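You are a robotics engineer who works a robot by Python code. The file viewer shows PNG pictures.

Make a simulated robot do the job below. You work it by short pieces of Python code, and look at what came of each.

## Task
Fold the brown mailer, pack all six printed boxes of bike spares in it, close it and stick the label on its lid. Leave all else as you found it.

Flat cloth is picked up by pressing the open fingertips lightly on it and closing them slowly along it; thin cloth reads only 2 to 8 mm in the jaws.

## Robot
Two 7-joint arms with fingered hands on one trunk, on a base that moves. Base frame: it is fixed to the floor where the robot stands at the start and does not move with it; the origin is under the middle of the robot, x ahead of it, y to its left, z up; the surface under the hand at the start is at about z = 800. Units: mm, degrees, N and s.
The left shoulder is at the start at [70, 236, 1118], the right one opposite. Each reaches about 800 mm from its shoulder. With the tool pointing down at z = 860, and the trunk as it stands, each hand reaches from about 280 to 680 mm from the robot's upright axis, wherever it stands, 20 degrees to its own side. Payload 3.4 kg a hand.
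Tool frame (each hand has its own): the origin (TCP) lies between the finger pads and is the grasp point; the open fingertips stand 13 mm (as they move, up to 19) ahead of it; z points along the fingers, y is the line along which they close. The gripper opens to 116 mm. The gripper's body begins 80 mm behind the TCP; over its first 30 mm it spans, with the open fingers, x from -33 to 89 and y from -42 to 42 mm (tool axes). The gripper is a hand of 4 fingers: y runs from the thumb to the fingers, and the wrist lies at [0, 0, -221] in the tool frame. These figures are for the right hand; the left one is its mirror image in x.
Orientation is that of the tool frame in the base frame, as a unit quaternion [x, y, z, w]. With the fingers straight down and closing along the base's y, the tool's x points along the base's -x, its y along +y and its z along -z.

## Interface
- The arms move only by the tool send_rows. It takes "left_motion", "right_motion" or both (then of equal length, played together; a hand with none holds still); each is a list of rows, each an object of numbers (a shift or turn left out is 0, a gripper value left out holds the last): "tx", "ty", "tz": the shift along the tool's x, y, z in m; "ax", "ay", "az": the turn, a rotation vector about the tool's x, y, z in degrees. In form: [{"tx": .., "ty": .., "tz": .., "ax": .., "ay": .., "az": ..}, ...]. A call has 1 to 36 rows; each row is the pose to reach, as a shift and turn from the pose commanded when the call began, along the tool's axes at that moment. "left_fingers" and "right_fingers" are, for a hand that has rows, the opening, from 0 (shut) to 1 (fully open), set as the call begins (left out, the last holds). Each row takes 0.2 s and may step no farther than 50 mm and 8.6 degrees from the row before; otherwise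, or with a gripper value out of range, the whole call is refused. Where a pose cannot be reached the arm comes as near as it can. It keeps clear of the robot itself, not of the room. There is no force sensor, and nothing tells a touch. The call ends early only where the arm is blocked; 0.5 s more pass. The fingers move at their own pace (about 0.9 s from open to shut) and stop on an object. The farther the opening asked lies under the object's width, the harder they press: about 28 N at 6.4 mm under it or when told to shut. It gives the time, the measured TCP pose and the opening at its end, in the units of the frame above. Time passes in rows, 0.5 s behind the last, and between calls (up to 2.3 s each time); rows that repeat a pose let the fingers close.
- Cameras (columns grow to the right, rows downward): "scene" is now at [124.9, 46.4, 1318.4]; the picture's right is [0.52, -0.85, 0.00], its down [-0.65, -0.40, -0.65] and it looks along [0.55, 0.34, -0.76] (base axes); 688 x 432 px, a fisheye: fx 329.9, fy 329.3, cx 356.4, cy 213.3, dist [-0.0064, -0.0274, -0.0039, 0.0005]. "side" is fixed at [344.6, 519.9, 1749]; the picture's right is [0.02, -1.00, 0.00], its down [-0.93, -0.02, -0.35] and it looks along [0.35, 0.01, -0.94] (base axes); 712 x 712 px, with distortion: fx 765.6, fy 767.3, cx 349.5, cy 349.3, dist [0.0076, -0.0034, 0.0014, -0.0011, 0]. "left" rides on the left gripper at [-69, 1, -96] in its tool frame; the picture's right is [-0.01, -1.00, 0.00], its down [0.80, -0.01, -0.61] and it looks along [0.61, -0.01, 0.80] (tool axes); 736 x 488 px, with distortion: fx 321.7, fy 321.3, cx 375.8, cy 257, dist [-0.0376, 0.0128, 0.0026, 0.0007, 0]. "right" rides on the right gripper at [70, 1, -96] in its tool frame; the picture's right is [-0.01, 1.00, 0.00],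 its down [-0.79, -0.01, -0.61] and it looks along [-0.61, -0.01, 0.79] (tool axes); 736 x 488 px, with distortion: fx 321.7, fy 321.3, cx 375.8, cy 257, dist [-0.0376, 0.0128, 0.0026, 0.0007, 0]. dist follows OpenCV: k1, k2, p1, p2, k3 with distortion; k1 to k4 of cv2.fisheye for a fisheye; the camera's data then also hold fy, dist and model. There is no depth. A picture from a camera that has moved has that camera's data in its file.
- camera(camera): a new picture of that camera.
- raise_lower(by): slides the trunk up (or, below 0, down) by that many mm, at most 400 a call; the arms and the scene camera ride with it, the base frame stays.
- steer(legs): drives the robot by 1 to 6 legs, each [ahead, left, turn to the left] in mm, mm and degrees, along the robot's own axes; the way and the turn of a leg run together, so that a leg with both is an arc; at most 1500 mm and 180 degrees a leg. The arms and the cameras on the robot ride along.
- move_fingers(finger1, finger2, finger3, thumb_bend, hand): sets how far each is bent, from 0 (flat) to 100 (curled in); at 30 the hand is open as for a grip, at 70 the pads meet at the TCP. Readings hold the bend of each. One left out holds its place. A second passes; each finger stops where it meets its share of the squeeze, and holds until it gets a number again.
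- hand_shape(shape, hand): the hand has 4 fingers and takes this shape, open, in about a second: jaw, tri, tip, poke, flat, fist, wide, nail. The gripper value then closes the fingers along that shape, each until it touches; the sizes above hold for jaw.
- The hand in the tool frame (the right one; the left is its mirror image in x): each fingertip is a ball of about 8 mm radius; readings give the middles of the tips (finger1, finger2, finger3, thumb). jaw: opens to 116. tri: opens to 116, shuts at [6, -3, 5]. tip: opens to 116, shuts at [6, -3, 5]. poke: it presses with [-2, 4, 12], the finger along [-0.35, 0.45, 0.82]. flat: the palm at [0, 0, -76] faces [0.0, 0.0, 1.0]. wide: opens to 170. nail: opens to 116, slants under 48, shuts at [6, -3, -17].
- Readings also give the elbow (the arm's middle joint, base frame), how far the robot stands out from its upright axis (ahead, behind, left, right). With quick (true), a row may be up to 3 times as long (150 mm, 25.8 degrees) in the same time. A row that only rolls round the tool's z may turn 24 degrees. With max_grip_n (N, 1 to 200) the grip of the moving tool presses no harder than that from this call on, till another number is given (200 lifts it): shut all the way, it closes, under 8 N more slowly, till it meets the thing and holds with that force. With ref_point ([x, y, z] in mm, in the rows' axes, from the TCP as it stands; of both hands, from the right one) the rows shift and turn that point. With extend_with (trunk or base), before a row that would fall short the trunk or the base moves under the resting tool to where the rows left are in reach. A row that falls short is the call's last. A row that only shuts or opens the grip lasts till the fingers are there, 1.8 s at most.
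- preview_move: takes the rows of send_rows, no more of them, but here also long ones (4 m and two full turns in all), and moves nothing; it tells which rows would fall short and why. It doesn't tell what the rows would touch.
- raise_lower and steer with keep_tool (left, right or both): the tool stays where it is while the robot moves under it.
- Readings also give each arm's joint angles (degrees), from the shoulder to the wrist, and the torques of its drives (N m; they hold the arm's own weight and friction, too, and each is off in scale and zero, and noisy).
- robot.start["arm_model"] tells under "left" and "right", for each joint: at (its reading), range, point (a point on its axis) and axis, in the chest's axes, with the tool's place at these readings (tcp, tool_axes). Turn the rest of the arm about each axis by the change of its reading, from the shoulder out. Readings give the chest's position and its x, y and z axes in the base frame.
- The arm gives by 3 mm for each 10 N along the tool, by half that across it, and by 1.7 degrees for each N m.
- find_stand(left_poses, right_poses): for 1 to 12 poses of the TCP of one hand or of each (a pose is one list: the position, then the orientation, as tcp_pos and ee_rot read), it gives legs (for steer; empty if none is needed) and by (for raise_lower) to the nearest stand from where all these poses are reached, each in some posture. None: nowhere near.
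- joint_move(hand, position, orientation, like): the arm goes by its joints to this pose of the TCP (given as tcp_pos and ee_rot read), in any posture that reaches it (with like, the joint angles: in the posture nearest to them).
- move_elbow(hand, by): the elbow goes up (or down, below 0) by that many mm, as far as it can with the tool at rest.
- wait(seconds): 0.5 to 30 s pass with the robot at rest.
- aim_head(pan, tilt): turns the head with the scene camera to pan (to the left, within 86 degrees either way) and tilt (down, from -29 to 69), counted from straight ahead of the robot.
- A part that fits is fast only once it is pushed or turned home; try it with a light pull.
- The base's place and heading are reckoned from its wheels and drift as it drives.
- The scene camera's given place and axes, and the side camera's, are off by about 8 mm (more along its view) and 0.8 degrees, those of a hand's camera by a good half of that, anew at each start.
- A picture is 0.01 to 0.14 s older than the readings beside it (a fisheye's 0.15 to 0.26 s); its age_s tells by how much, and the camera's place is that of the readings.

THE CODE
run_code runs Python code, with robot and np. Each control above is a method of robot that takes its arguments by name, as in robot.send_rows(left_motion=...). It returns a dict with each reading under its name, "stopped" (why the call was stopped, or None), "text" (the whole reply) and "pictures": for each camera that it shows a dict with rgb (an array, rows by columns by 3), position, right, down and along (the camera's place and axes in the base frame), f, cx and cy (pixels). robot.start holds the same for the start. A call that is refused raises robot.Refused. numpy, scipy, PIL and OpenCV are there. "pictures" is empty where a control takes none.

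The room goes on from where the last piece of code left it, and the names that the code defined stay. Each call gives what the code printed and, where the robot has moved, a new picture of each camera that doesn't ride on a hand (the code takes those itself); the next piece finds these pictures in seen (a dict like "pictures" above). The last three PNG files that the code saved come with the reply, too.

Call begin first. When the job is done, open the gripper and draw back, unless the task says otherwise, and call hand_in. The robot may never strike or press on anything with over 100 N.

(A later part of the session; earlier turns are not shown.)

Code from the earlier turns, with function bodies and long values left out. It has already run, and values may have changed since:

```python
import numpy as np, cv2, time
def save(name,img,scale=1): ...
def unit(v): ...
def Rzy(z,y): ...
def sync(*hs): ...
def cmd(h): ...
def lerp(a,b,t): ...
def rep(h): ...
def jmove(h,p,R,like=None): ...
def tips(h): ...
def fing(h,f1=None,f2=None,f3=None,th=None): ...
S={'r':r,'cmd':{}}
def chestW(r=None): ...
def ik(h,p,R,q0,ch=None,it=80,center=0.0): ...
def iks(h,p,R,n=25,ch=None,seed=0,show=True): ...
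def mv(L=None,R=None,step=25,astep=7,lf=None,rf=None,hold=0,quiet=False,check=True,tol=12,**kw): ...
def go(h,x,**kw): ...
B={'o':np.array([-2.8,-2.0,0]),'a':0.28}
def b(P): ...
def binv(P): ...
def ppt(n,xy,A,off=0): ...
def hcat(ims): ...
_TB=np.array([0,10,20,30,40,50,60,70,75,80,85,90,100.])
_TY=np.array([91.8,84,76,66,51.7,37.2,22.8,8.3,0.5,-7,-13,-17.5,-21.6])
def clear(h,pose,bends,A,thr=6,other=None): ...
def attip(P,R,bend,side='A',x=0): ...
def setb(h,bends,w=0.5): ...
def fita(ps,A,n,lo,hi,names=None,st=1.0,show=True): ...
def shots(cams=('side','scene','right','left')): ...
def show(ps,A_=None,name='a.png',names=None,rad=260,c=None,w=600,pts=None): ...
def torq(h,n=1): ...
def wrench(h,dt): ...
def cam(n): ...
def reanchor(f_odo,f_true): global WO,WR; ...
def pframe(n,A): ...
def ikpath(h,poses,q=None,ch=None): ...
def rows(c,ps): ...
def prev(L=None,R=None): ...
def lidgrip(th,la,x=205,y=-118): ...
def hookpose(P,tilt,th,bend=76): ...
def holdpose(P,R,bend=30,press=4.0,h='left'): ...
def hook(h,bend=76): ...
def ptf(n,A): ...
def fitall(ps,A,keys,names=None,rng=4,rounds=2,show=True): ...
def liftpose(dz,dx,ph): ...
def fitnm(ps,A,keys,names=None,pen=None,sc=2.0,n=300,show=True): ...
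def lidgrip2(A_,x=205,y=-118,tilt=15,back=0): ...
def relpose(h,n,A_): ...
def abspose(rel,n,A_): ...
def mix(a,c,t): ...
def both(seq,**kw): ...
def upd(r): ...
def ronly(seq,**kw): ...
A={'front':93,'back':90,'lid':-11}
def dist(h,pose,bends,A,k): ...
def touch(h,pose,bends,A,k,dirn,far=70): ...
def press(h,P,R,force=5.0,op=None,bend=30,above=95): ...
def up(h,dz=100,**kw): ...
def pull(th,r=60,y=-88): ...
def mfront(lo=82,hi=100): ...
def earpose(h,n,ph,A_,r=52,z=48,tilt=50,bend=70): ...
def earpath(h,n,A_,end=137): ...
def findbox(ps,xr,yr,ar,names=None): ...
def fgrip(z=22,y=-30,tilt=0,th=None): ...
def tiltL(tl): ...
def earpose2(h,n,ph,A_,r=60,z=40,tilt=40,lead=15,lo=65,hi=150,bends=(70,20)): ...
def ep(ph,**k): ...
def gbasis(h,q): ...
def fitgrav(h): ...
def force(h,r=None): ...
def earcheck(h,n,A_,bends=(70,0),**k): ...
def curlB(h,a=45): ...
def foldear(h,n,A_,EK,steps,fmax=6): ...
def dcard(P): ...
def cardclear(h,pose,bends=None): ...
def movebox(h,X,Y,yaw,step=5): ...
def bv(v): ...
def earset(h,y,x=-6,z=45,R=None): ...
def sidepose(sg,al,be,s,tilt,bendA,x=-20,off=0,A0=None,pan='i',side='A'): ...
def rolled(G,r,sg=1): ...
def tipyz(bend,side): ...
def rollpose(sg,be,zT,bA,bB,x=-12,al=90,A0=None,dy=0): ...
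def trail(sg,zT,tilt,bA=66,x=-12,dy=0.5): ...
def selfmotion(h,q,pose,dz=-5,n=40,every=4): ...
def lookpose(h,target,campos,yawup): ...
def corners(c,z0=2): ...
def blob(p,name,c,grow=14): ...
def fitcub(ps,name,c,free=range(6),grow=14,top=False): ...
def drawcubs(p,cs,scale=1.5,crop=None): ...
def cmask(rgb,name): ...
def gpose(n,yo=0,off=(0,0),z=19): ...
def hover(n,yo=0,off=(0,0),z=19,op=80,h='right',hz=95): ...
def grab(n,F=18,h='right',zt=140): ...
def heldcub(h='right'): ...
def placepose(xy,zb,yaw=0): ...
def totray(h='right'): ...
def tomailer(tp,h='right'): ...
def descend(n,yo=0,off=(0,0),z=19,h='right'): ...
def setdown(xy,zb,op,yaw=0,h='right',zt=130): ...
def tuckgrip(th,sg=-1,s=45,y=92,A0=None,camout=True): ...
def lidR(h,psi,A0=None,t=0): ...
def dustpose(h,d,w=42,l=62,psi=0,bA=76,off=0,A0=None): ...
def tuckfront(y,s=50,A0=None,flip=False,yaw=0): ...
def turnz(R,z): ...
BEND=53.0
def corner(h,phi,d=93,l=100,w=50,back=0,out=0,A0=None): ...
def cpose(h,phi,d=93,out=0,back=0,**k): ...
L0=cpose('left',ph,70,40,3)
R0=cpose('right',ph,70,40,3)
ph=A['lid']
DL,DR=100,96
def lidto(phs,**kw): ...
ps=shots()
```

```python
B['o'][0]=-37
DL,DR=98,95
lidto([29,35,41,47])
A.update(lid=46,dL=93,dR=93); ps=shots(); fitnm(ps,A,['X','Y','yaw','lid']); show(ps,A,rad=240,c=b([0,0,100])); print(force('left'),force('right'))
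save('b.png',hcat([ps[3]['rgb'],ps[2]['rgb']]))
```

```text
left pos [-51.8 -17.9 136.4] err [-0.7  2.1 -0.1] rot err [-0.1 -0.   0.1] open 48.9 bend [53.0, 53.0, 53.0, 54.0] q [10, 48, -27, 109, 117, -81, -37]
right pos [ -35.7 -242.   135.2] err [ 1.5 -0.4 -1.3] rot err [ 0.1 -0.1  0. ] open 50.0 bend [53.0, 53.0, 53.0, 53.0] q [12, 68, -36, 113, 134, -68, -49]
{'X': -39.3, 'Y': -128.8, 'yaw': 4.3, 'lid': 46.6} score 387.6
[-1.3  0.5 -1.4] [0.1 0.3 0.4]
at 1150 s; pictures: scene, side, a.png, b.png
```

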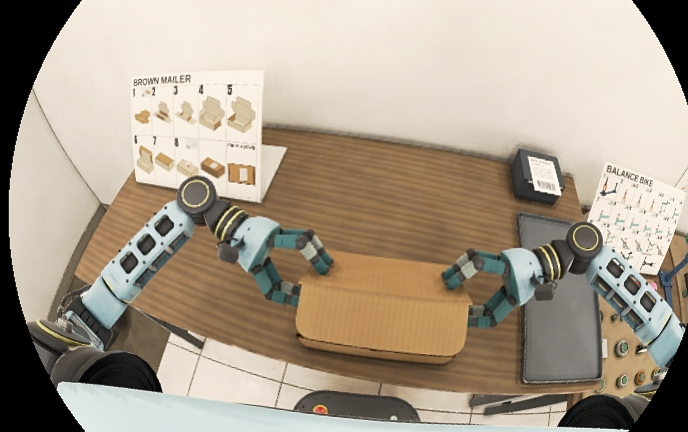

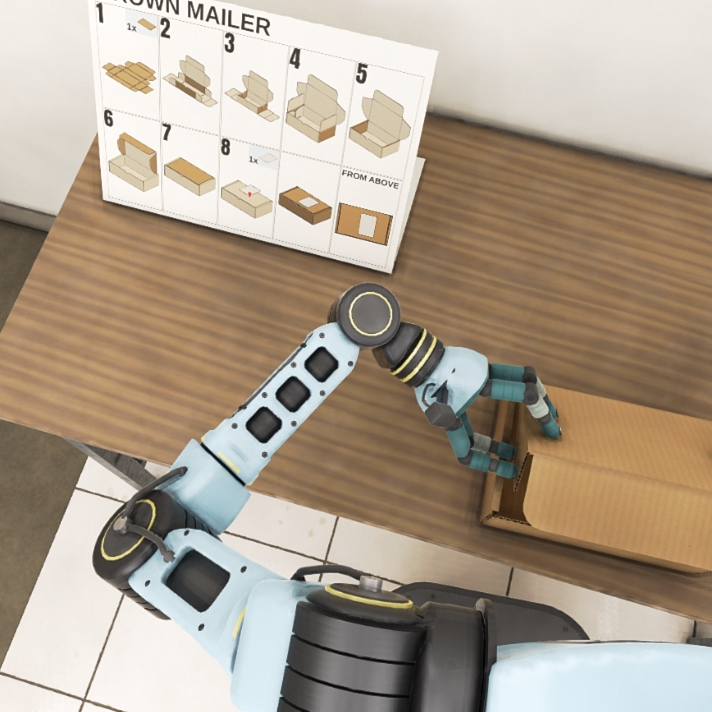

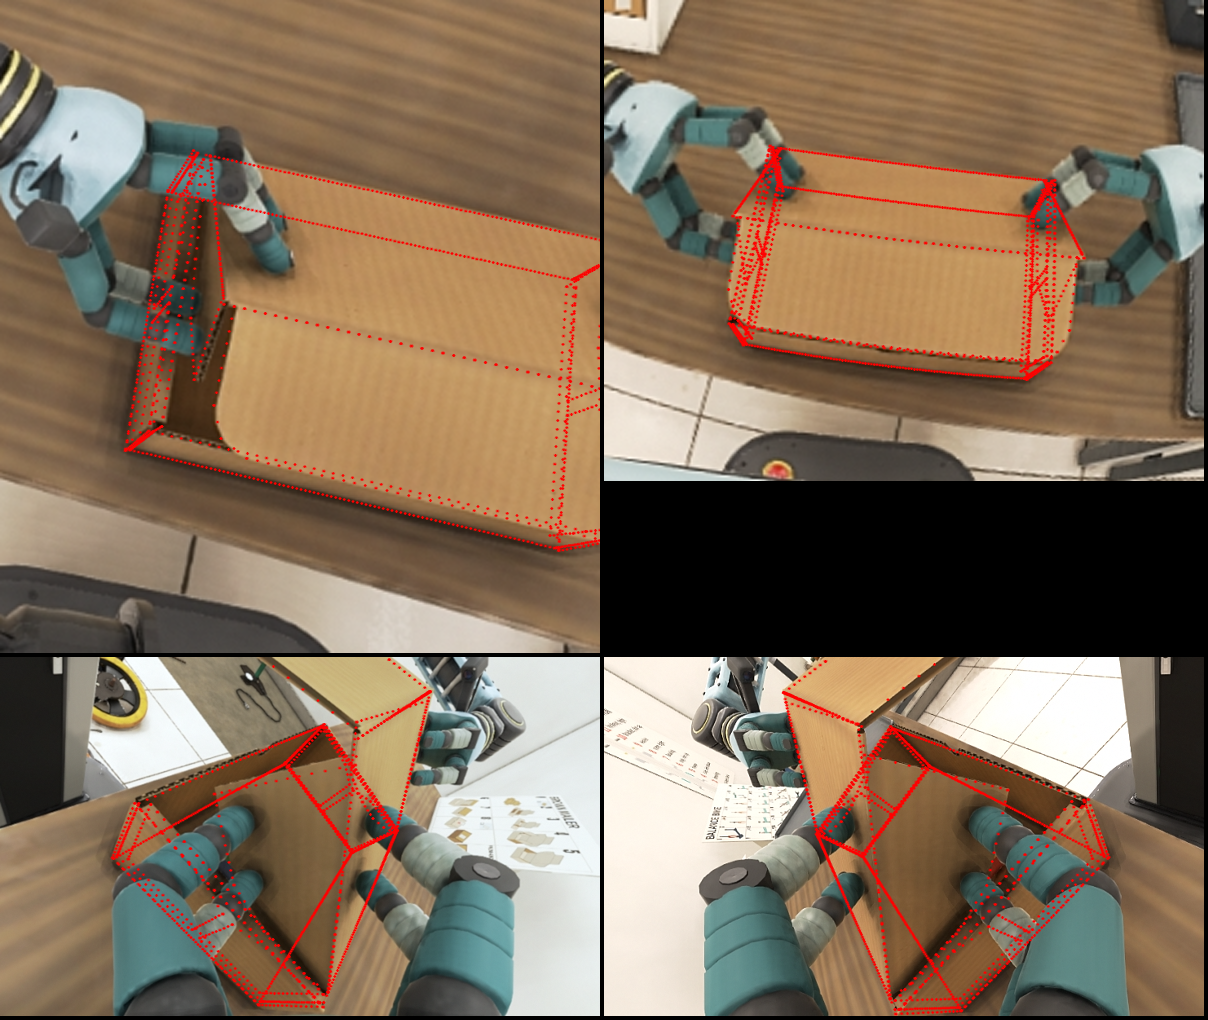

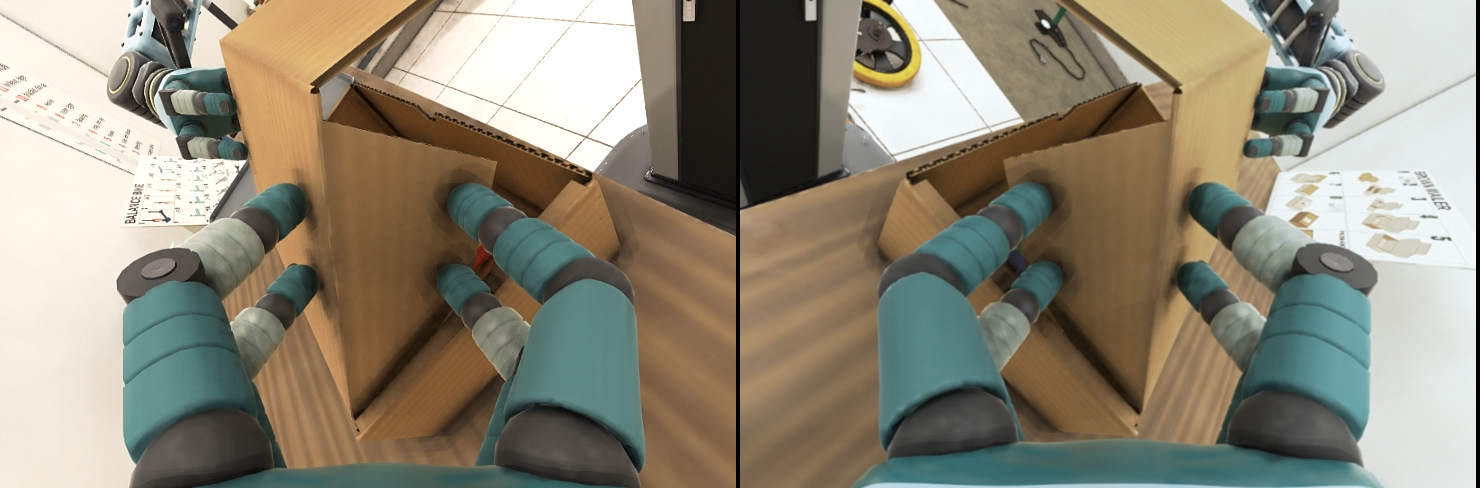

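```python
mv(L=[cpose('left',47,93,7,0),cpose('left',43,93,9,1),cpose('left',36,93,14,4),cpose('left',36,93,70,6)],R=[cpose('right',47,93,9,0),cpose('right',43,93,11,1),cpose('right',36,93,16,4),cpose('right',36,93,70,6)],step=6,astep=3)
A.update(lid=38,dL=89,dR=89); ps=shots(); fita(ps,A,'lid',15,48,names=['lid','tuck','dL','dR']); fitnm(ps,A,['X','Y','yaw','lid','tuck']); show(ps,A,rad=240,c=b([0,0,100]))
```

```text
left pos [-42.1  57.1 154.9] err [ 0.   1.5 -1.6] rot err [ 0.1  0.1 -0.1] open 49.7 bend [53.0, 53.0, 53.0, 53.0] q [13, 53, -23, 99, 128, -93, -34]
right pos [ -13.4 -311.   155.3] err [ 1.2  0.5 -1.2] rot err [ 0.3 -0.  -0. ] open 49.7 bend [53.0, 53.0, 53.0, 53.0] q [14, 70, -34, 100, 142, -85, -46]
lid [(32.0, 65.9), (47.0, 9.1), (21.0, 1.4)]
{'X': -40.1, 'Y': -130.0, 'yaw': 4.2, 'lid': 31.9, 'tuck': 63.0} score 392.4
at 1154 s; pictures: scene, side, a.png
```

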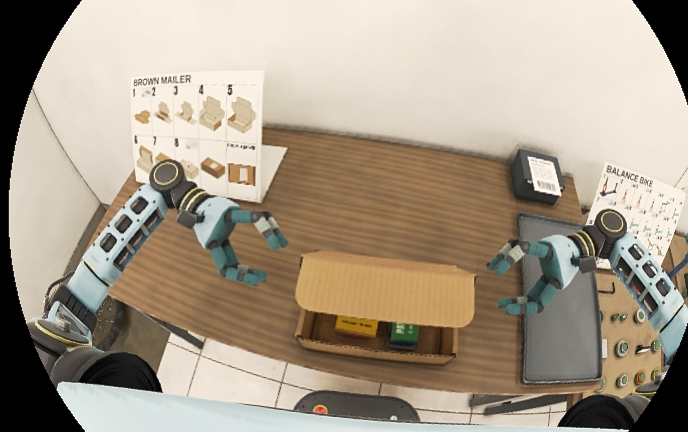

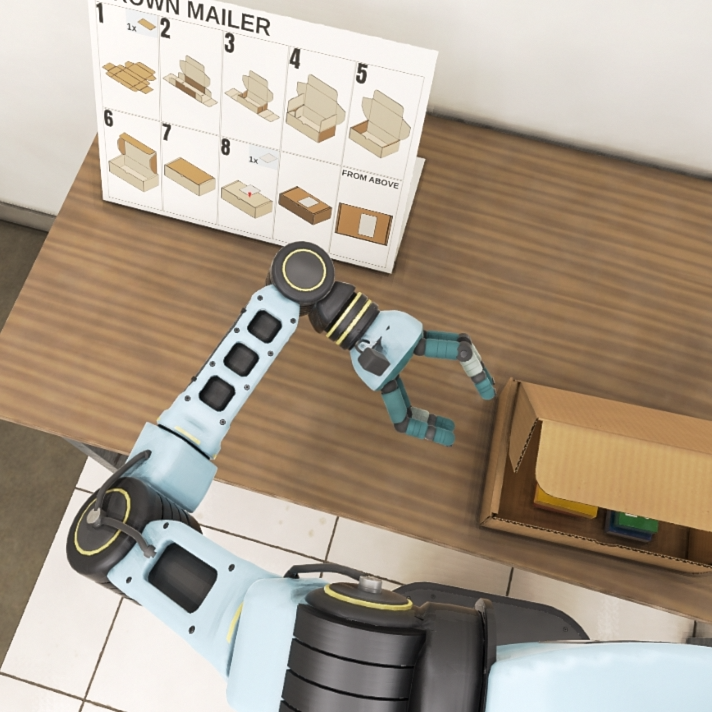

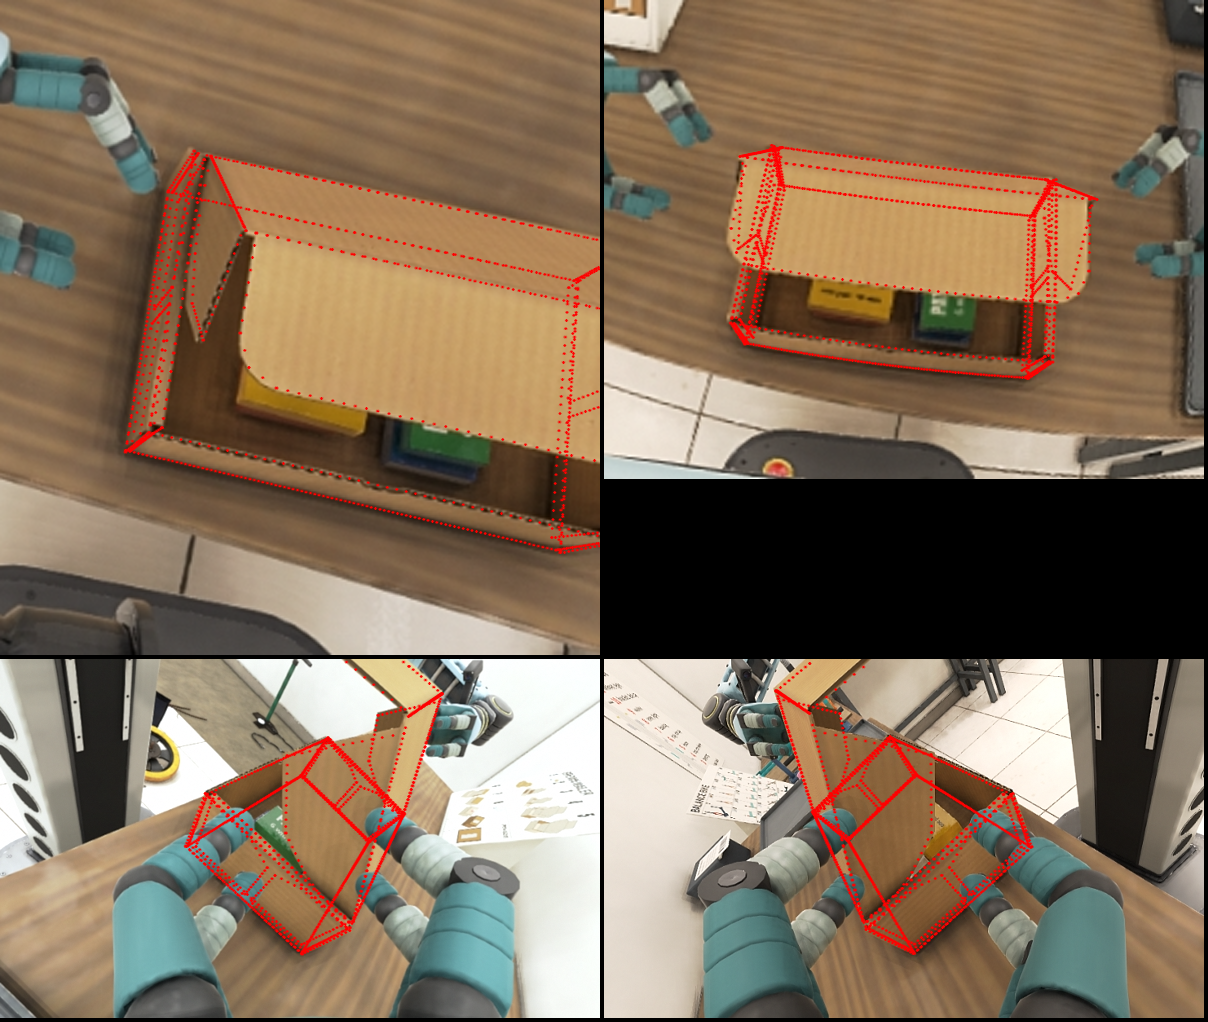

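```python
mv(L=(cmd('left')[0]+[0,50,30],None),R=(cmd('right')[0]+[40,-40,70],None),step=20,quiet=True)
r=upd(robot.raise_lower(by=40,keep_tool='both')); r=upd(robot.steer(legs=[[-100,0,0]],keep_tool='both')); sync(); print(chestW()[0]); rep('left'); rep('right')
ps=shots(); fitnm(ps,A,['X','Y','yaw','lid','tuck'])
TB=50.0
def tuckcorner(phi,th,s,near='B',y=0,bend=None,off=0):
    bend=bend or TB; A2={**A,'lid':phi,'tuck':th}; gap=2*np.interp(bend,_TB,_TY)
    L=ppt('tuck',[319+s,y],A2,off=-9.4-off)[0]; aa=np.linspace(0,100,201); T=ppt('lid',np.c_[319-aa,np.full(201,y)],A2,off=-9.4-off)
    d=np.linalg.norm(T-L,axis=1); i0=d.argmin(); i=i0+np.abs(d[i0:]-gap).argmin(); u=unit(T[i]-L)
    yv=pframe('lid',A2)[:,1]; z=np.cross(u,yv); z=z if z[2]<0 else -z
    R=Rzy(z,u if near=='B' else -u); return attip(L,R,bend,near),A2,aa[i]
SEQ=[(32,63,40),(40,75,43),(48,90,47),(55,104,50),(60,110,51),(66,110,51)]
for near in 'BA':
    pl=[]
    for phi,th,s in SEQ:
        P_,A2,a=tuckcorner(phi,th,s,near); pl.append(P_)
        if near=='B': print(phi,th,s,'a',a,np.round(P_[0]),np.round(P_[1][:,2],2),clear('right',P_,TB,A2),np.round(binv(ppt('tuck',[389.5,0],A2))[0],1))
    sol=iks('right',*pl[0],n=10); iks('right',*pl[-1],n=10)
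```

```text
[-458.16 -154.56  436.5 ]
left pos [-41.7 106.4 182.8] err [0. 0. 0.] rot err [0. 0. 0.] open 49.7 bend [53.0, 53.0, 53.0, 53.0] q [39, 39, -30, 60, 120, -111, -42]
right pos [  27.7 -351.   225.1] err [0. 0. 0.] rot err [0. 0. 0.] open 49.6 bend [53.0, 53.0, 53.0, 53.0] q [47, 46, -39, 57, 130, -110, -41]
{'X': -40.1, 'Y': -126.8, 'yaw': 4.4, 'lid': 31.8, 'tuck': 60.5} score 393.7
32 63 40 a 35.5 [ -47. -127.  209.] [-0.42 -0.03 -0.91] ['lid:t0 0', 'tuck:t2 -0'] [-72.8   0.  208. ]
40 75 43 a 36.0 [ -66. -129.  190.] [-0.16 -0.01 -0.99] ['lid:t0 0', 'tuck:t2 0'] [-84.5   0.  171.3]
48 90 47 a 39.0 [ -79. -130.  167.] [ 0.13  0.01 -0.99] ['lid:t0 0', 'tuck:t2 0'] [-83.7   0.  133.3]
55 104 50 a 46.5 [ -82. -130.  144.] [ 0.33  0.03 -0.95] ['lid:t0 0', 'tuck:t2 0'] [-73.9   0.  104.7]
60 110 51 a 52.0 [ -82. -130.  130.] [ 0.41  0.03 -0.91] ['lid:t0 -0', 'tuck:t2 -0'] [-68.4   0.   89.4]
66 110 51 a 52.0 [ -87. -130.  117.] [ 0.5   0.04 -0.86] ['lid:t0 -0', 'tuck:t3 -0'] [-68.6   0.   73.7]
  q [94, 13, -100, 77, -62, 93, -117] margin 22 elbow [ -91. -390.  449.] wrist [  45. -120.  410.]
  q [90, 14, -94, 77, 113, -96, 65] margin 19 elbow [ -91. -393.  432.] wrist [  45. -120.  410.]
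  q [95, 12, -119, 124, -130, 79, -56] margin 20 elbow [ -91. -388.  446.] wrist [-199. -139.  308.]
  q [-5, -4, -47, 124, -29, -100, 36] margin 15 elbow [-375. -342.  165.] wrist [-198. -139.  308.]
  q [57, 22, -91, 124, 27, -101, 97] margin 14 elbow [-137. -437.  293.] wrist [-198. -139.  308.]
  q [96, 13, -104, 77, -59, 91, 62] margin 24 elbow [ -91. -388.  459.] wrist [  45. -120.  410.]
  q [89, 14, -93, 77, 112, -97, -115] margin 18 elbow [ -91. -393.  428.] wrist [  45. -120.  410.]
  q [87, 16, -113, 124, -135, 85, 118] margin 20 elbow [ -93. -407.  409.] wrist [-198. -139.  308.]
  q [79, 19, -107, 124, 41, -91, -67] margin 20 elbow [-100. -420.  374.] wrist [-198. -139.  308.]
  q [-15, -15, -42, 124, 141, 92, 25] margin 8 elbow [-423. -301.  180.] wrist [-198. -139.  308.]
  q [18, 13, -61, 124, -5, -108, -118] margin 7 elbow [-264. -409.  182.] wrist [-198. -139.  308.]
at 1159 s; pictures: scene, side
```

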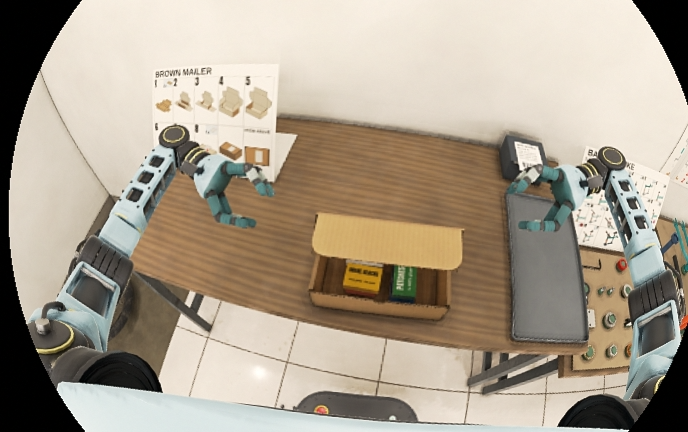

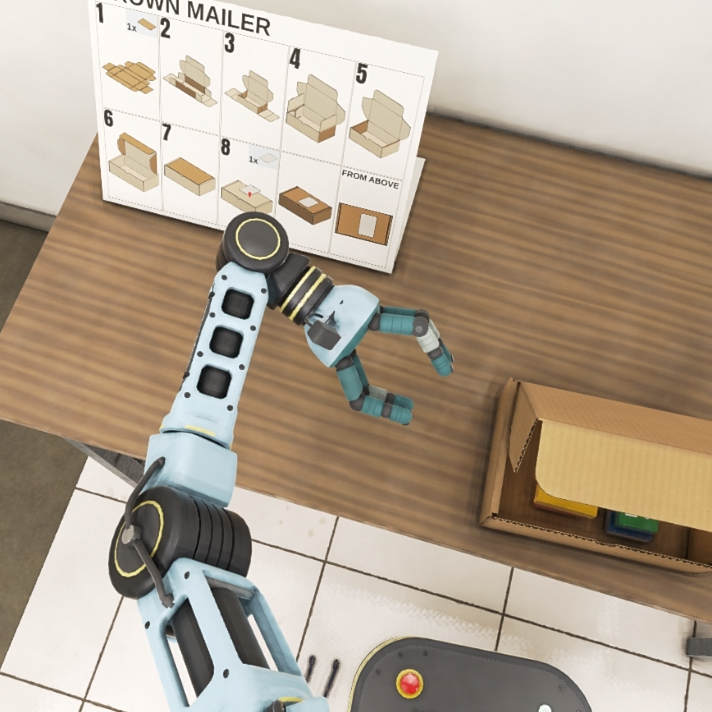

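```python
import inspect
ps=shots()
show(ps,A)
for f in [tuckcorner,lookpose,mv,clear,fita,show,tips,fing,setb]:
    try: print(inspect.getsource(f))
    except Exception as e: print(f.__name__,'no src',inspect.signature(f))
print(A,B)
```

```text
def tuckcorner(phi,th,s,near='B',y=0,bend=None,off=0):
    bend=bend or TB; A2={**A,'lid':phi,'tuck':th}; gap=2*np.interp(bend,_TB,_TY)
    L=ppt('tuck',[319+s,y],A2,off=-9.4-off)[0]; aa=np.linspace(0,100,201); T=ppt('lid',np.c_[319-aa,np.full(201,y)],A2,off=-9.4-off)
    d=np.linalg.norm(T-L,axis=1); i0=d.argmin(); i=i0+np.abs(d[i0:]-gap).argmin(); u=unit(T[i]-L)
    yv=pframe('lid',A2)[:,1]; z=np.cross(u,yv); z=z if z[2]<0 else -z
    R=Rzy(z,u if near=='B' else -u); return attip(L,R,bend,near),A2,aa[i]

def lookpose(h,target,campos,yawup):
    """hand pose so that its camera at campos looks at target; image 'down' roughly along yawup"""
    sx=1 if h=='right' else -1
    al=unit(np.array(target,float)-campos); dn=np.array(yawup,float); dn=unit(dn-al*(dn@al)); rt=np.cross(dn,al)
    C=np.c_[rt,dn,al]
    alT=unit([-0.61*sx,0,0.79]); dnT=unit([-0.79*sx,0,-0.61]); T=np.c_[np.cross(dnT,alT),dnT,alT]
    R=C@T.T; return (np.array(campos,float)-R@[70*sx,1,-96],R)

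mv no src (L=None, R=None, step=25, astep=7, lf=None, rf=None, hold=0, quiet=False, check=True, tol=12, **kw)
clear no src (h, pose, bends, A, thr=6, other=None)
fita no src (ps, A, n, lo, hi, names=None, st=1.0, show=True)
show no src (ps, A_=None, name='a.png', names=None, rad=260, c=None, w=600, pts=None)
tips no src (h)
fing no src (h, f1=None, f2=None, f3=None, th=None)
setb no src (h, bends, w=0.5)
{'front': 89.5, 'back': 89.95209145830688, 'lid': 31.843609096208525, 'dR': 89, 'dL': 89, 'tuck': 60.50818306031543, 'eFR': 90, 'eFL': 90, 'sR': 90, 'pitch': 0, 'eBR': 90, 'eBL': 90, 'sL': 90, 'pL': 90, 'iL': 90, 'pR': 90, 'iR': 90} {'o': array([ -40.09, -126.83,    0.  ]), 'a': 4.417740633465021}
at 1159 s; pictures: a.png
```

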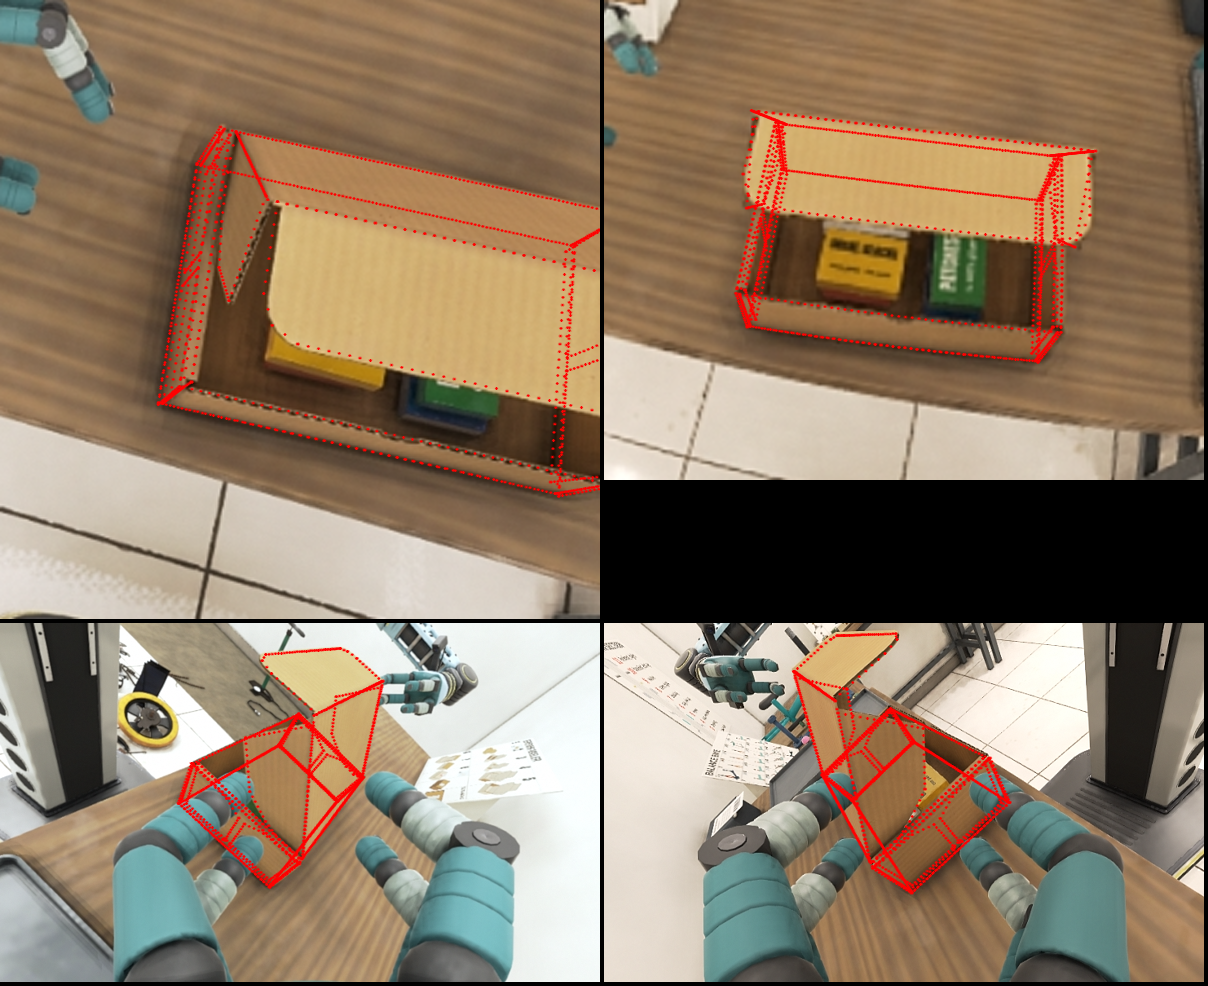

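```python
np.set_printoptions(precision=2,suppress=True)
print(TB,_TB,_TY)
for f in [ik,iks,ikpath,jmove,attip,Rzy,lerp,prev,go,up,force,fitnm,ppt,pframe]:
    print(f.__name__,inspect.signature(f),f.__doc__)
for near in 'BA':
  for s in SEQ:
    pose,A2,a=tuckcorner(*s,near=near)
    print(near,s,binv(pose[0]),'z',pose[1][:,2],'x',pose[1][:,0],round(a,1), 'tip',binv(ppt('tuck',[319+70.5,0],A2)[0]))
print(cmd('right'),cmd('left'))
print(clear('right',pose,(TB,TB),A2))
```

```text
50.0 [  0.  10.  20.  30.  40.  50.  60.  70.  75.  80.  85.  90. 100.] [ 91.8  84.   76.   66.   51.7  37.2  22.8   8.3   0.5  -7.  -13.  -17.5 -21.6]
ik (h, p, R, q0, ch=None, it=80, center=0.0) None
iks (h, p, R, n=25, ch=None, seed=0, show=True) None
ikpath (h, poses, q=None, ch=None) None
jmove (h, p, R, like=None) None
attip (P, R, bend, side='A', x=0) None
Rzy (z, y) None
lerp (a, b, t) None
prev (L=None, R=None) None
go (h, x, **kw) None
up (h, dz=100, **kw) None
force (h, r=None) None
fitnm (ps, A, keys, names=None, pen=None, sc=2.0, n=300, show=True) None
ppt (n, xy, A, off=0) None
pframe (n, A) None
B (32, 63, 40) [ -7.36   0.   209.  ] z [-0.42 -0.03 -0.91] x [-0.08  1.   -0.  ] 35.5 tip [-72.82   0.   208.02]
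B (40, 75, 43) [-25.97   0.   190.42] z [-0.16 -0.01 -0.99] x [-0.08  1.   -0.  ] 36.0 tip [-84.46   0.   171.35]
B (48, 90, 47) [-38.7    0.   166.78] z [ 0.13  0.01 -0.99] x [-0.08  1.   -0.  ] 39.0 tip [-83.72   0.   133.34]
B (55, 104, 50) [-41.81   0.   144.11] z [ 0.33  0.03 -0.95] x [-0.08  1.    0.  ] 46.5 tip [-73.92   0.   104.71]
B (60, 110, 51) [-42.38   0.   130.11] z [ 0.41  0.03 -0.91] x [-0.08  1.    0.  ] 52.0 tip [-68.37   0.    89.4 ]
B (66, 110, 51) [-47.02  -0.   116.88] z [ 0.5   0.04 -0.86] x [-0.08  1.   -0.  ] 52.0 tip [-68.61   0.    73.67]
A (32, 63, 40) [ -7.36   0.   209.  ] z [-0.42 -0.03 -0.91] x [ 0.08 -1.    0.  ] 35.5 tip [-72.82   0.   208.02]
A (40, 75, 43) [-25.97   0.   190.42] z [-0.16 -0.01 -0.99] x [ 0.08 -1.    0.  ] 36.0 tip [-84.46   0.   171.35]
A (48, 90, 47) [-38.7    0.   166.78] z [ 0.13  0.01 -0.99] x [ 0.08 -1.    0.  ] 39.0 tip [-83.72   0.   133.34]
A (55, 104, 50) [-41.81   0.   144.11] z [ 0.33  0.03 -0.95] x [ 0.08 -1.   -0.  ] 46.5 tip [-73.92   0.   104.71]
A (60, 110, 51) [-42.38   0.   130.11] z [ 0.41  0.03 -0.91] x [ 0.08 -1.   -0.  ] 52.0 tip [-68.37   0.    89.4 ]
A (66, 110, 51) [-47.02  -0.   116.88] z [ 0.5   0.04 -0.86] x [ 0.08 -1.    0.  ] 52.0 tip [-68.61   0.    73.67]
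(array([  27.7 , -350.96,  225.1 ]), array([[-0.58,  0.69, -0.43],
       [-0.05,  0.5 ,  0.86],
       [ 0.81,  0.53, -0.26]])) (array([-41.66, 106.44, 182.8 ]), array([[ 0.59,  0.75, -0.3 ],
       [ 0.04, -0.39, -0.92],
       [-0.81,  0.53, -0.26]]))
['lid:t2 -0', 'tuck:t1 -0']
at 1159 s; pictures: none, as the robot has not moved
```

```python
am=robot.start['arm_model']['right']
print([ (j['range']) for j in am['joints']] if 'joints' in am else am.keys())
p0,R0=cmd('right')
for near in 'AB':
    pose,A2,a=tuckcorner(*SEQ[0],near=near)
    pre=(pose[0]-pose[1][:,2]*60,pose[1])
    path=[(p0+[0,0,60],R0)]+[lerp((p0+[0,0,60],R0),pre,t) for t in np.linspace(0.1,1,10)]
    print(near); print(ikpath('right',path))
    for pp in path: print(clear('right',pp,(TB,TB),A,thr=15),end=' ')
    print()
```

```text
dict_keys(['at', 'range', 'point', 'axis', 'slides', 'tcp', 'tool_axes'])
A
   q [50, 48, -38, 63, 134, -110, -33] m 5 err 0.0 0.0 elbow [-181. -558.  329.] wrist [ 123. -543.  342.]
   q [57, 45, -46, 60, 134, -113, -43] m 2 err 0.0 0.0 elbow [-161. -540.  339.] wrist [ 142. -504.  347.]
   q [65, 41, -58, 58, 136, -114, -54] m 1 err 1.0 0.3 elbow [-142. -523.  356.] wrist [ 156. -461.  356.]
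   q [73, 38, -70, 56, 137, -114, -66] m 1 err 2.6 0.7 elbow [-126. -504.  375.] wrist [ 166. -417.  367.]
   q [78, 33, -78, 55, 137, -114, -76] m 1 err 3.0 0.8 elbow [-113. -483.  391.] wrist [ 170. -370.  380.]
   q [82, 29, -82, 55, 134, -114, -85] m 1 err 1.9 0.5 elbow [-104. -462.  404.] wrist [ 168. -323.  395.]
   q [84, 24, -84, 56, 130, -114, -93] m 1 err 0.0 0.0 elbow [ -98. -442.  413.] wrist [ 159. -277.  411.]
   q [87, 20, -87, 58, 127, -112, -100] m 3 err 0.0 0.0 elbow [ -94. -423.  425.] wrist [ 145. -233.  426.]
   q [90, 17, -89, 61, 124, -110, -107] m 5 err 0.0 0.0 elbow [ -91. -406.  437.] wrist [ 124. -191.  441.]
   q [93, 14, -91, 64, 121, -107, -113] m 8 err 0.0 0.0 elbow [ -91. -391.  448.] wrist [  99. -152.  454.]
   q [95, 11, -92, 68, 116, -103, -118] m 12 err 0.0 0.0 elbow [ -91. -377.  458.] wrist [  70. -118.  465.]
None
[] [] [] [] [] [] [] [] [] [] [] 
B
   q [50, 48, -38, 63, 134, -110, -33] m 5 err 0.0 0.0 elbow [-181. -558.  329.] wrist [ 123. -543.  342.]
   q [50, 51, -39, 73, 131, -103, -23] m 12 err 0.0 0.0 elbow [-188. -567.  334.] wrist [ 111. -514.  366.]
   q [52, 53, -43, 81, 127, -98, -12] m 17 err 0.0 0.0 elbow [-188. -571.  342.] wrist [ 100. -481.  389.]
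   q [57, 53, -48, 86, 123, -94, -2] m 21 err 0.0 0.0 elbow [-181. -571.  353.] wrist [  90. -444.  410.]
   q [64, 52, -55, 90, 119, -92, 10] m 23 err 0.0 0.0 elbow [-170. -564.  368.] wrist [  82. -404.  428.]
   q [71, 49, -64, 92, 117, -91, 21] m 24 err 0.0 0.0 elbow [-154. -551.  385.] wrist [  76. -360.  444.]
   q [79, 44, -72, 92, 115, -91, 31] m 24 err 0.0 0.0 elbow [-136. -531.  404.] wrist [  72. -314.  456.]
   q [86, 38, -79, 89, 114, -92, 41] m 23 err 0.0 0.0 elbow [-118. -503.  424.] wrist [  69. -266.  465.]
   q [91, 30, -85, 85, 115, -94, 49] m 21 err 0.0 0.0 elbow [-104. -468.  442.] wrist [  68. -217.  469.]
   q [94, 21, -90, 78, 116, -98, 56] m 17 err 0.0 0.0 elbow [ -94. -425.  455.] wrist [  68. -168.  469.]
   q [96, 11, -94, 68, 118, -102, 61] m 13 err 0.0 0.0 elbow [ -92. -377.  463.] wrist [  70. -118.  465.]
None
[] [] [] [] [] [] [] [] [] [] []
at 1159 s; pictures: none, as the robot has not moved
```

```python
pose,A2,a=tuckcorner(*SEQ[0],near='B')
pre=(pose[0]-pose[1][:,2]*60,pose[1])
print(ps[3]['position'],ps[3]['down'] if 'down' in ps[3] else ps[3].keys())
pl,Rl=cmd('left')
cp=pl+Rl@[-69,1,-96]; dn=Rl@[0.8,0,-0.61]; print(binv(cp),dn)
lp=lookpose('left',b([-70,0,95]),b([-85,330,200]),dn)
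print(lp[0],binv(lp[0]))
ikpath('left',[lerp((pl,Rl),lp,t) for t in (0.3,0.6,1)])
print(clear('left',lp,(30,30),A,thr=30),cardclear('left',lp,(30,30)))
```

```text
[-52.98 192.6  268.64] [ 0.64  0.59 -0.49]
[ 11.75 318.12 264.4 ] [ 0.65  0.59 -0.49]
[-139.48   82.51  165.34] [-82.96 216.37 165.34]
   q [33, 42, -33, 63, 129, -109, -49] m 6 err 0.0 0.0 elbow [-299.  270.  271.] wrist [ -3. 308. 209.]
   q [27, 43, -33, 66, 136, -109, -55] m 6 err 0.0 0.0 elbow [-320.  274.  261.] wrist [-28. 301. 177.]
   q [18, 42, -30, 69, 140, -112, -62] m 3 err 0.0 0.0 elbow [-345.  267.  243.] wrist [-62. 287. 134.]
[] (204, 'wr')
at 1159 s; pictures: none, as the robot has not moved
```

```python
p0,R0=cmd('right')
lp=(pl+np.array([-75,0,-10]),Rl)
ikpath('left',[lp])
mv(R=(p0+[0,0,60],R0),L=lp,lf=1.0,rf=0.5)
mv(R=pre)
print(tips('right'))
ps=shots(); show(ps,A)
```

```text
q [21, 52, -28, 81, 129, -102, -43] m 13 err 0.0 0.0 elbow [-352.  303.  281.] wrist [-51. 310. 231.]
left pos [-116.9  105.6  173.7] err [-0.2 -0.8  0.9] rot err [ 0.2  0.  -0.1] open 115.7 bend [30.0, 30.0, 29.0, 29.0] q [21, 53, -28, 83, 129, -102, -43]
right pos [  28.8 -351.3  286.1] err [ 1.1 -0.3  1. ] rot err [-0.1 -0.2 -0.2] open 57.3 bend [50.0, 50.0, 50.0, 50.0] q [50, 48, -36, 64, 134, -110, -32]
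right pos [ -20.7 -124.2  264. ] err [1.8 1.2 0.5] rot err [-0.1 -0.2  0.2] open 57.3 bend [50.0, 50.0, 50.0, 50.0] q [89, 11, -83, 69, 109, -108, 64]
[[   9.99 -102.37  244.84]
 [  12.71 -140.47  245.19]
 [ -54.68 -146.29  275.47]
 [ -57.57 -108.7   274.9 ]]
at 1165 s; pictures: scene, side, a.png
```

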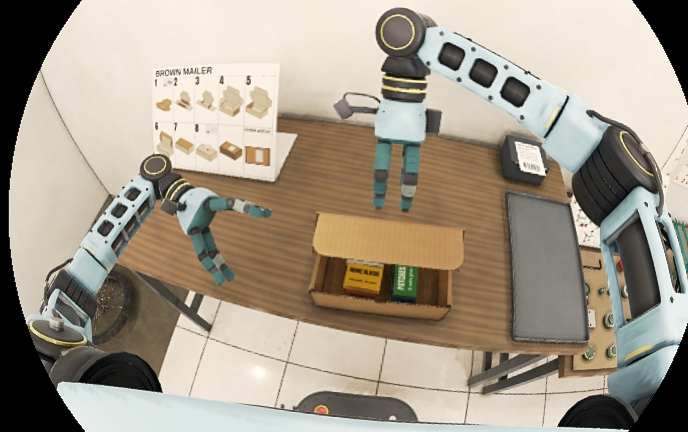

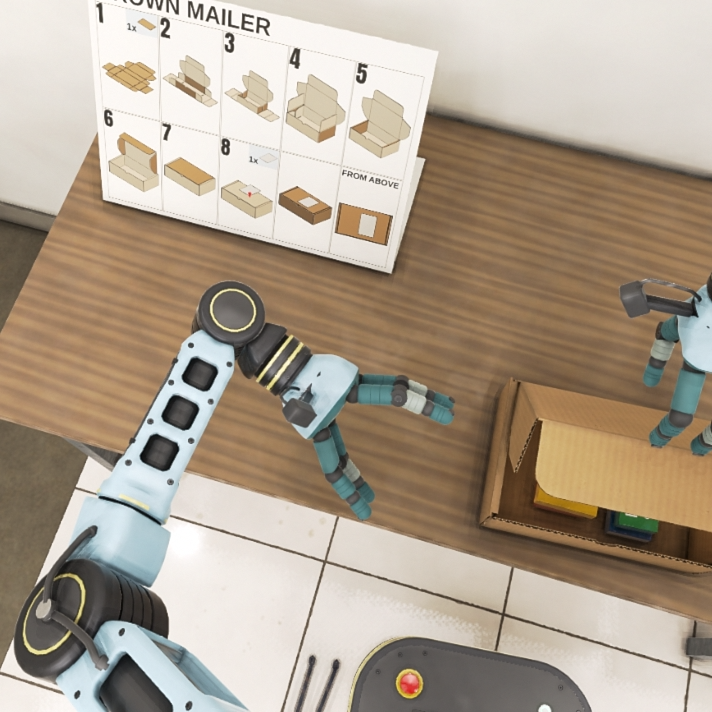

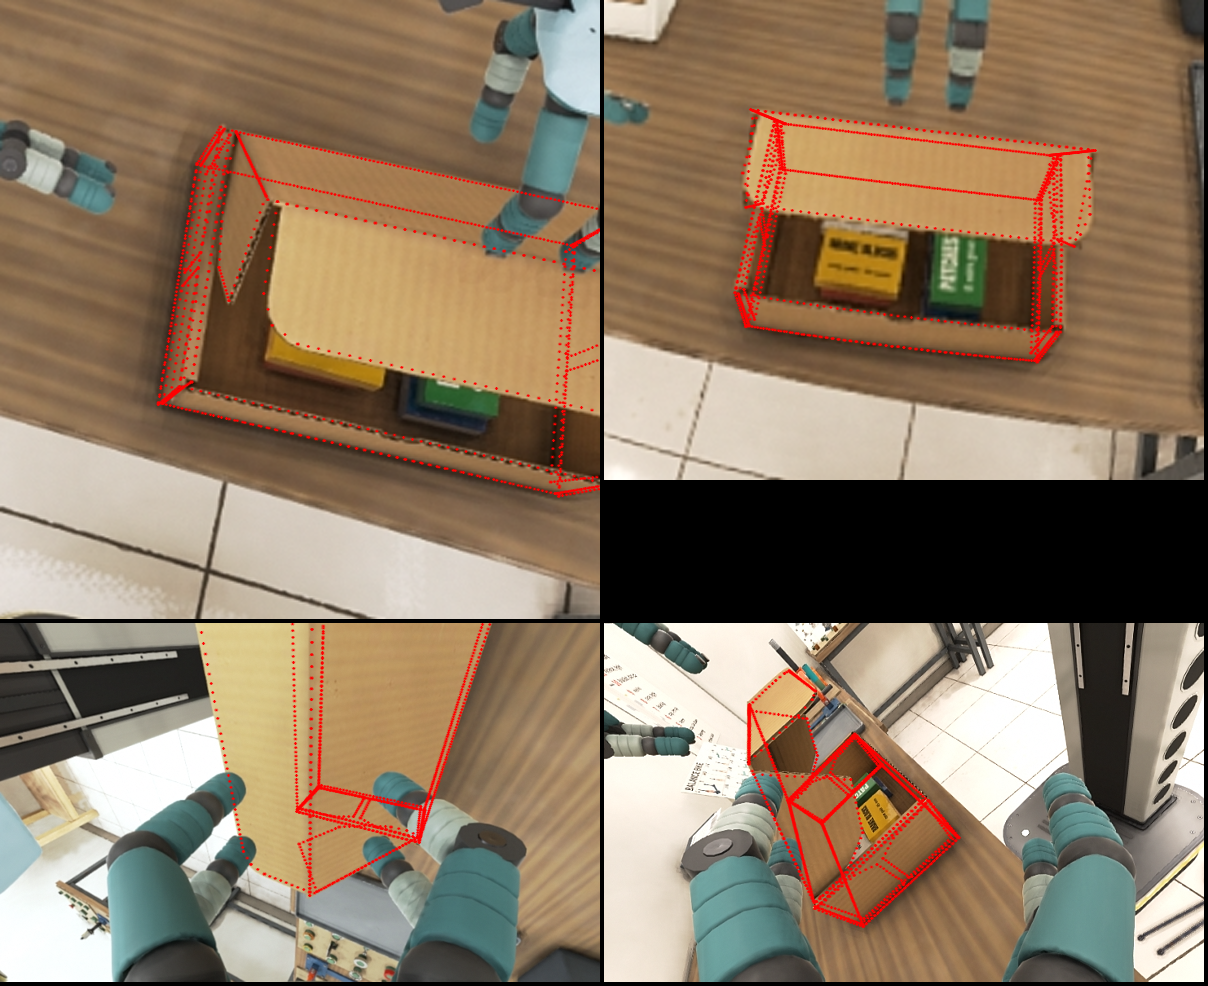

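```python
mv(R=tuckcorner(*SEQ[0],off=2)[0],step=15)
pose,A2,a=tuckcorner(*SEQ[1]); 
mid=tuckcorner(36,69,41.5)[0]
mv(R=[tuckcorner(*SEQ[0])[0],mid,pose],step=8,astep=4)
print(force('right'))
ps=shots(); show(ps,A2)
```

```text
right pos [ -45.6 -128.1  211.6] err [ 1.8 -0.7 -0. ] rot err [-0.2  0.2 -0.1] open 57.3 bend [50.0, 50.0, 50.0, 50.0] q [85, 15, -88, 78, 107, -100, 67]
right pos [ -64.6 -130.8  190.4] err [ 1.4 -2.  -0. ] rot err [ 0.1 -0.1  0.2] open 57.6 bend [50.0, 50.0, 50.0, 49.0] q [86, 21, -91, 98, 95, -90, 79]
[ 1.  -0.1 -1.1]
at 1168 s; pictures: scene, side, a.png
```

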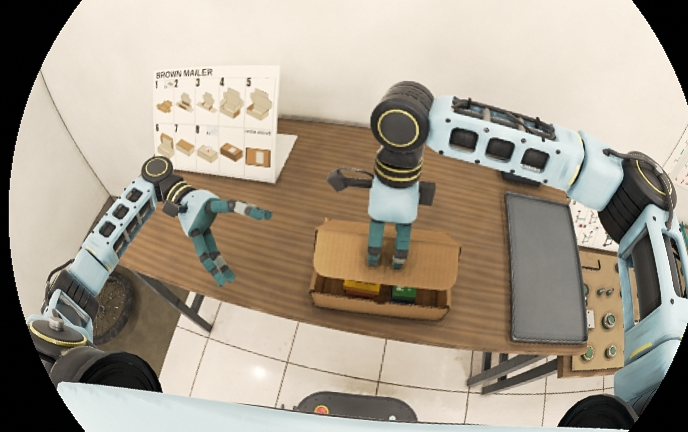

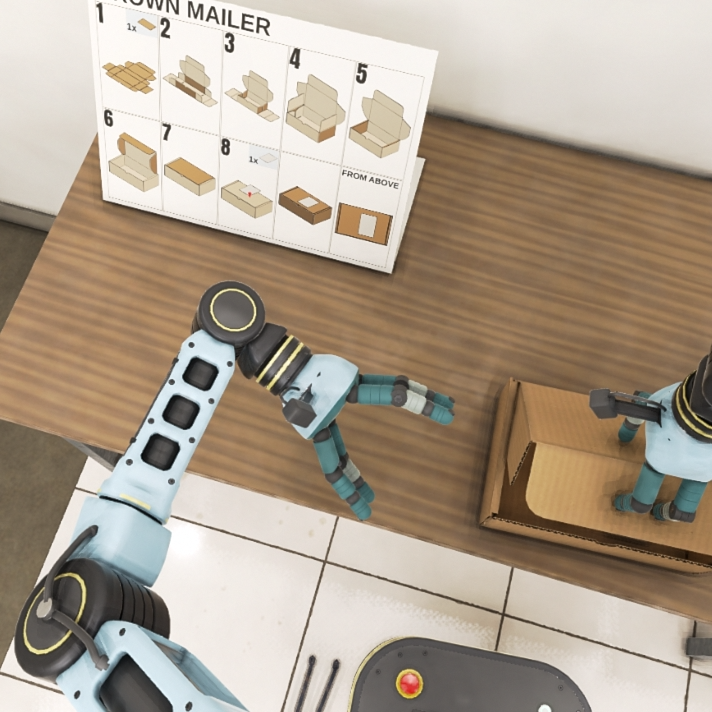

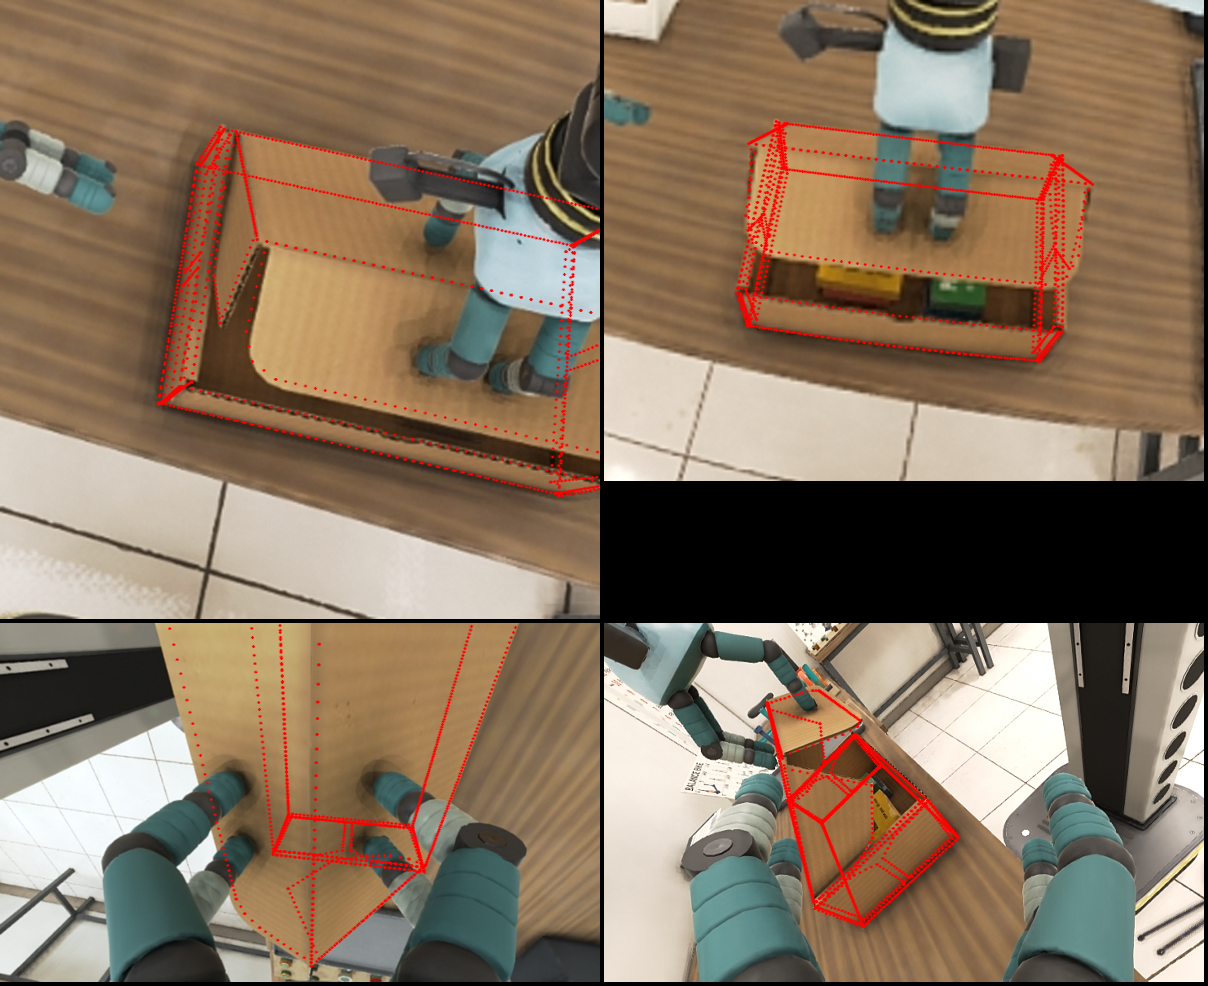

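```python
def seqpose(i0,i1,n=3):
    out=[]
    for t in np.linspace(0,1,n+1)[1:]:
        s=np.array(SEQ[i0])*(1-t)+np.array(SEQ[i1])*t
        out.append(tuckcorner(*s))
    return out
o=seqpose(1,2); mv(R=[x[0] for x in o],step=8,astep=4); A2=o[-1][1]
print(force('right'))
ps=shots(); A3=dict(A2); 
r=fitnm(ps,A3,['lid','tuck'],names=['lid','tuck']); print(r)
show(ps,A2)
```

```text
right pos [ -79.3 -129.2  167.7] err [-0.6  0.6  0.9] rot err [-0.  -0.1 -0.1] open 58.4 bend [50.0, 50.0, 50.0, 51.0] q [88, 23, -98, 114, 78, -84, 94]
[ 1.7  1.5 -2.2]
{'lid': 50.3, 'tuck': 83.8} score 90.0
89.98640027953721
at 1170 s; pictures: scene, side, a.png
```

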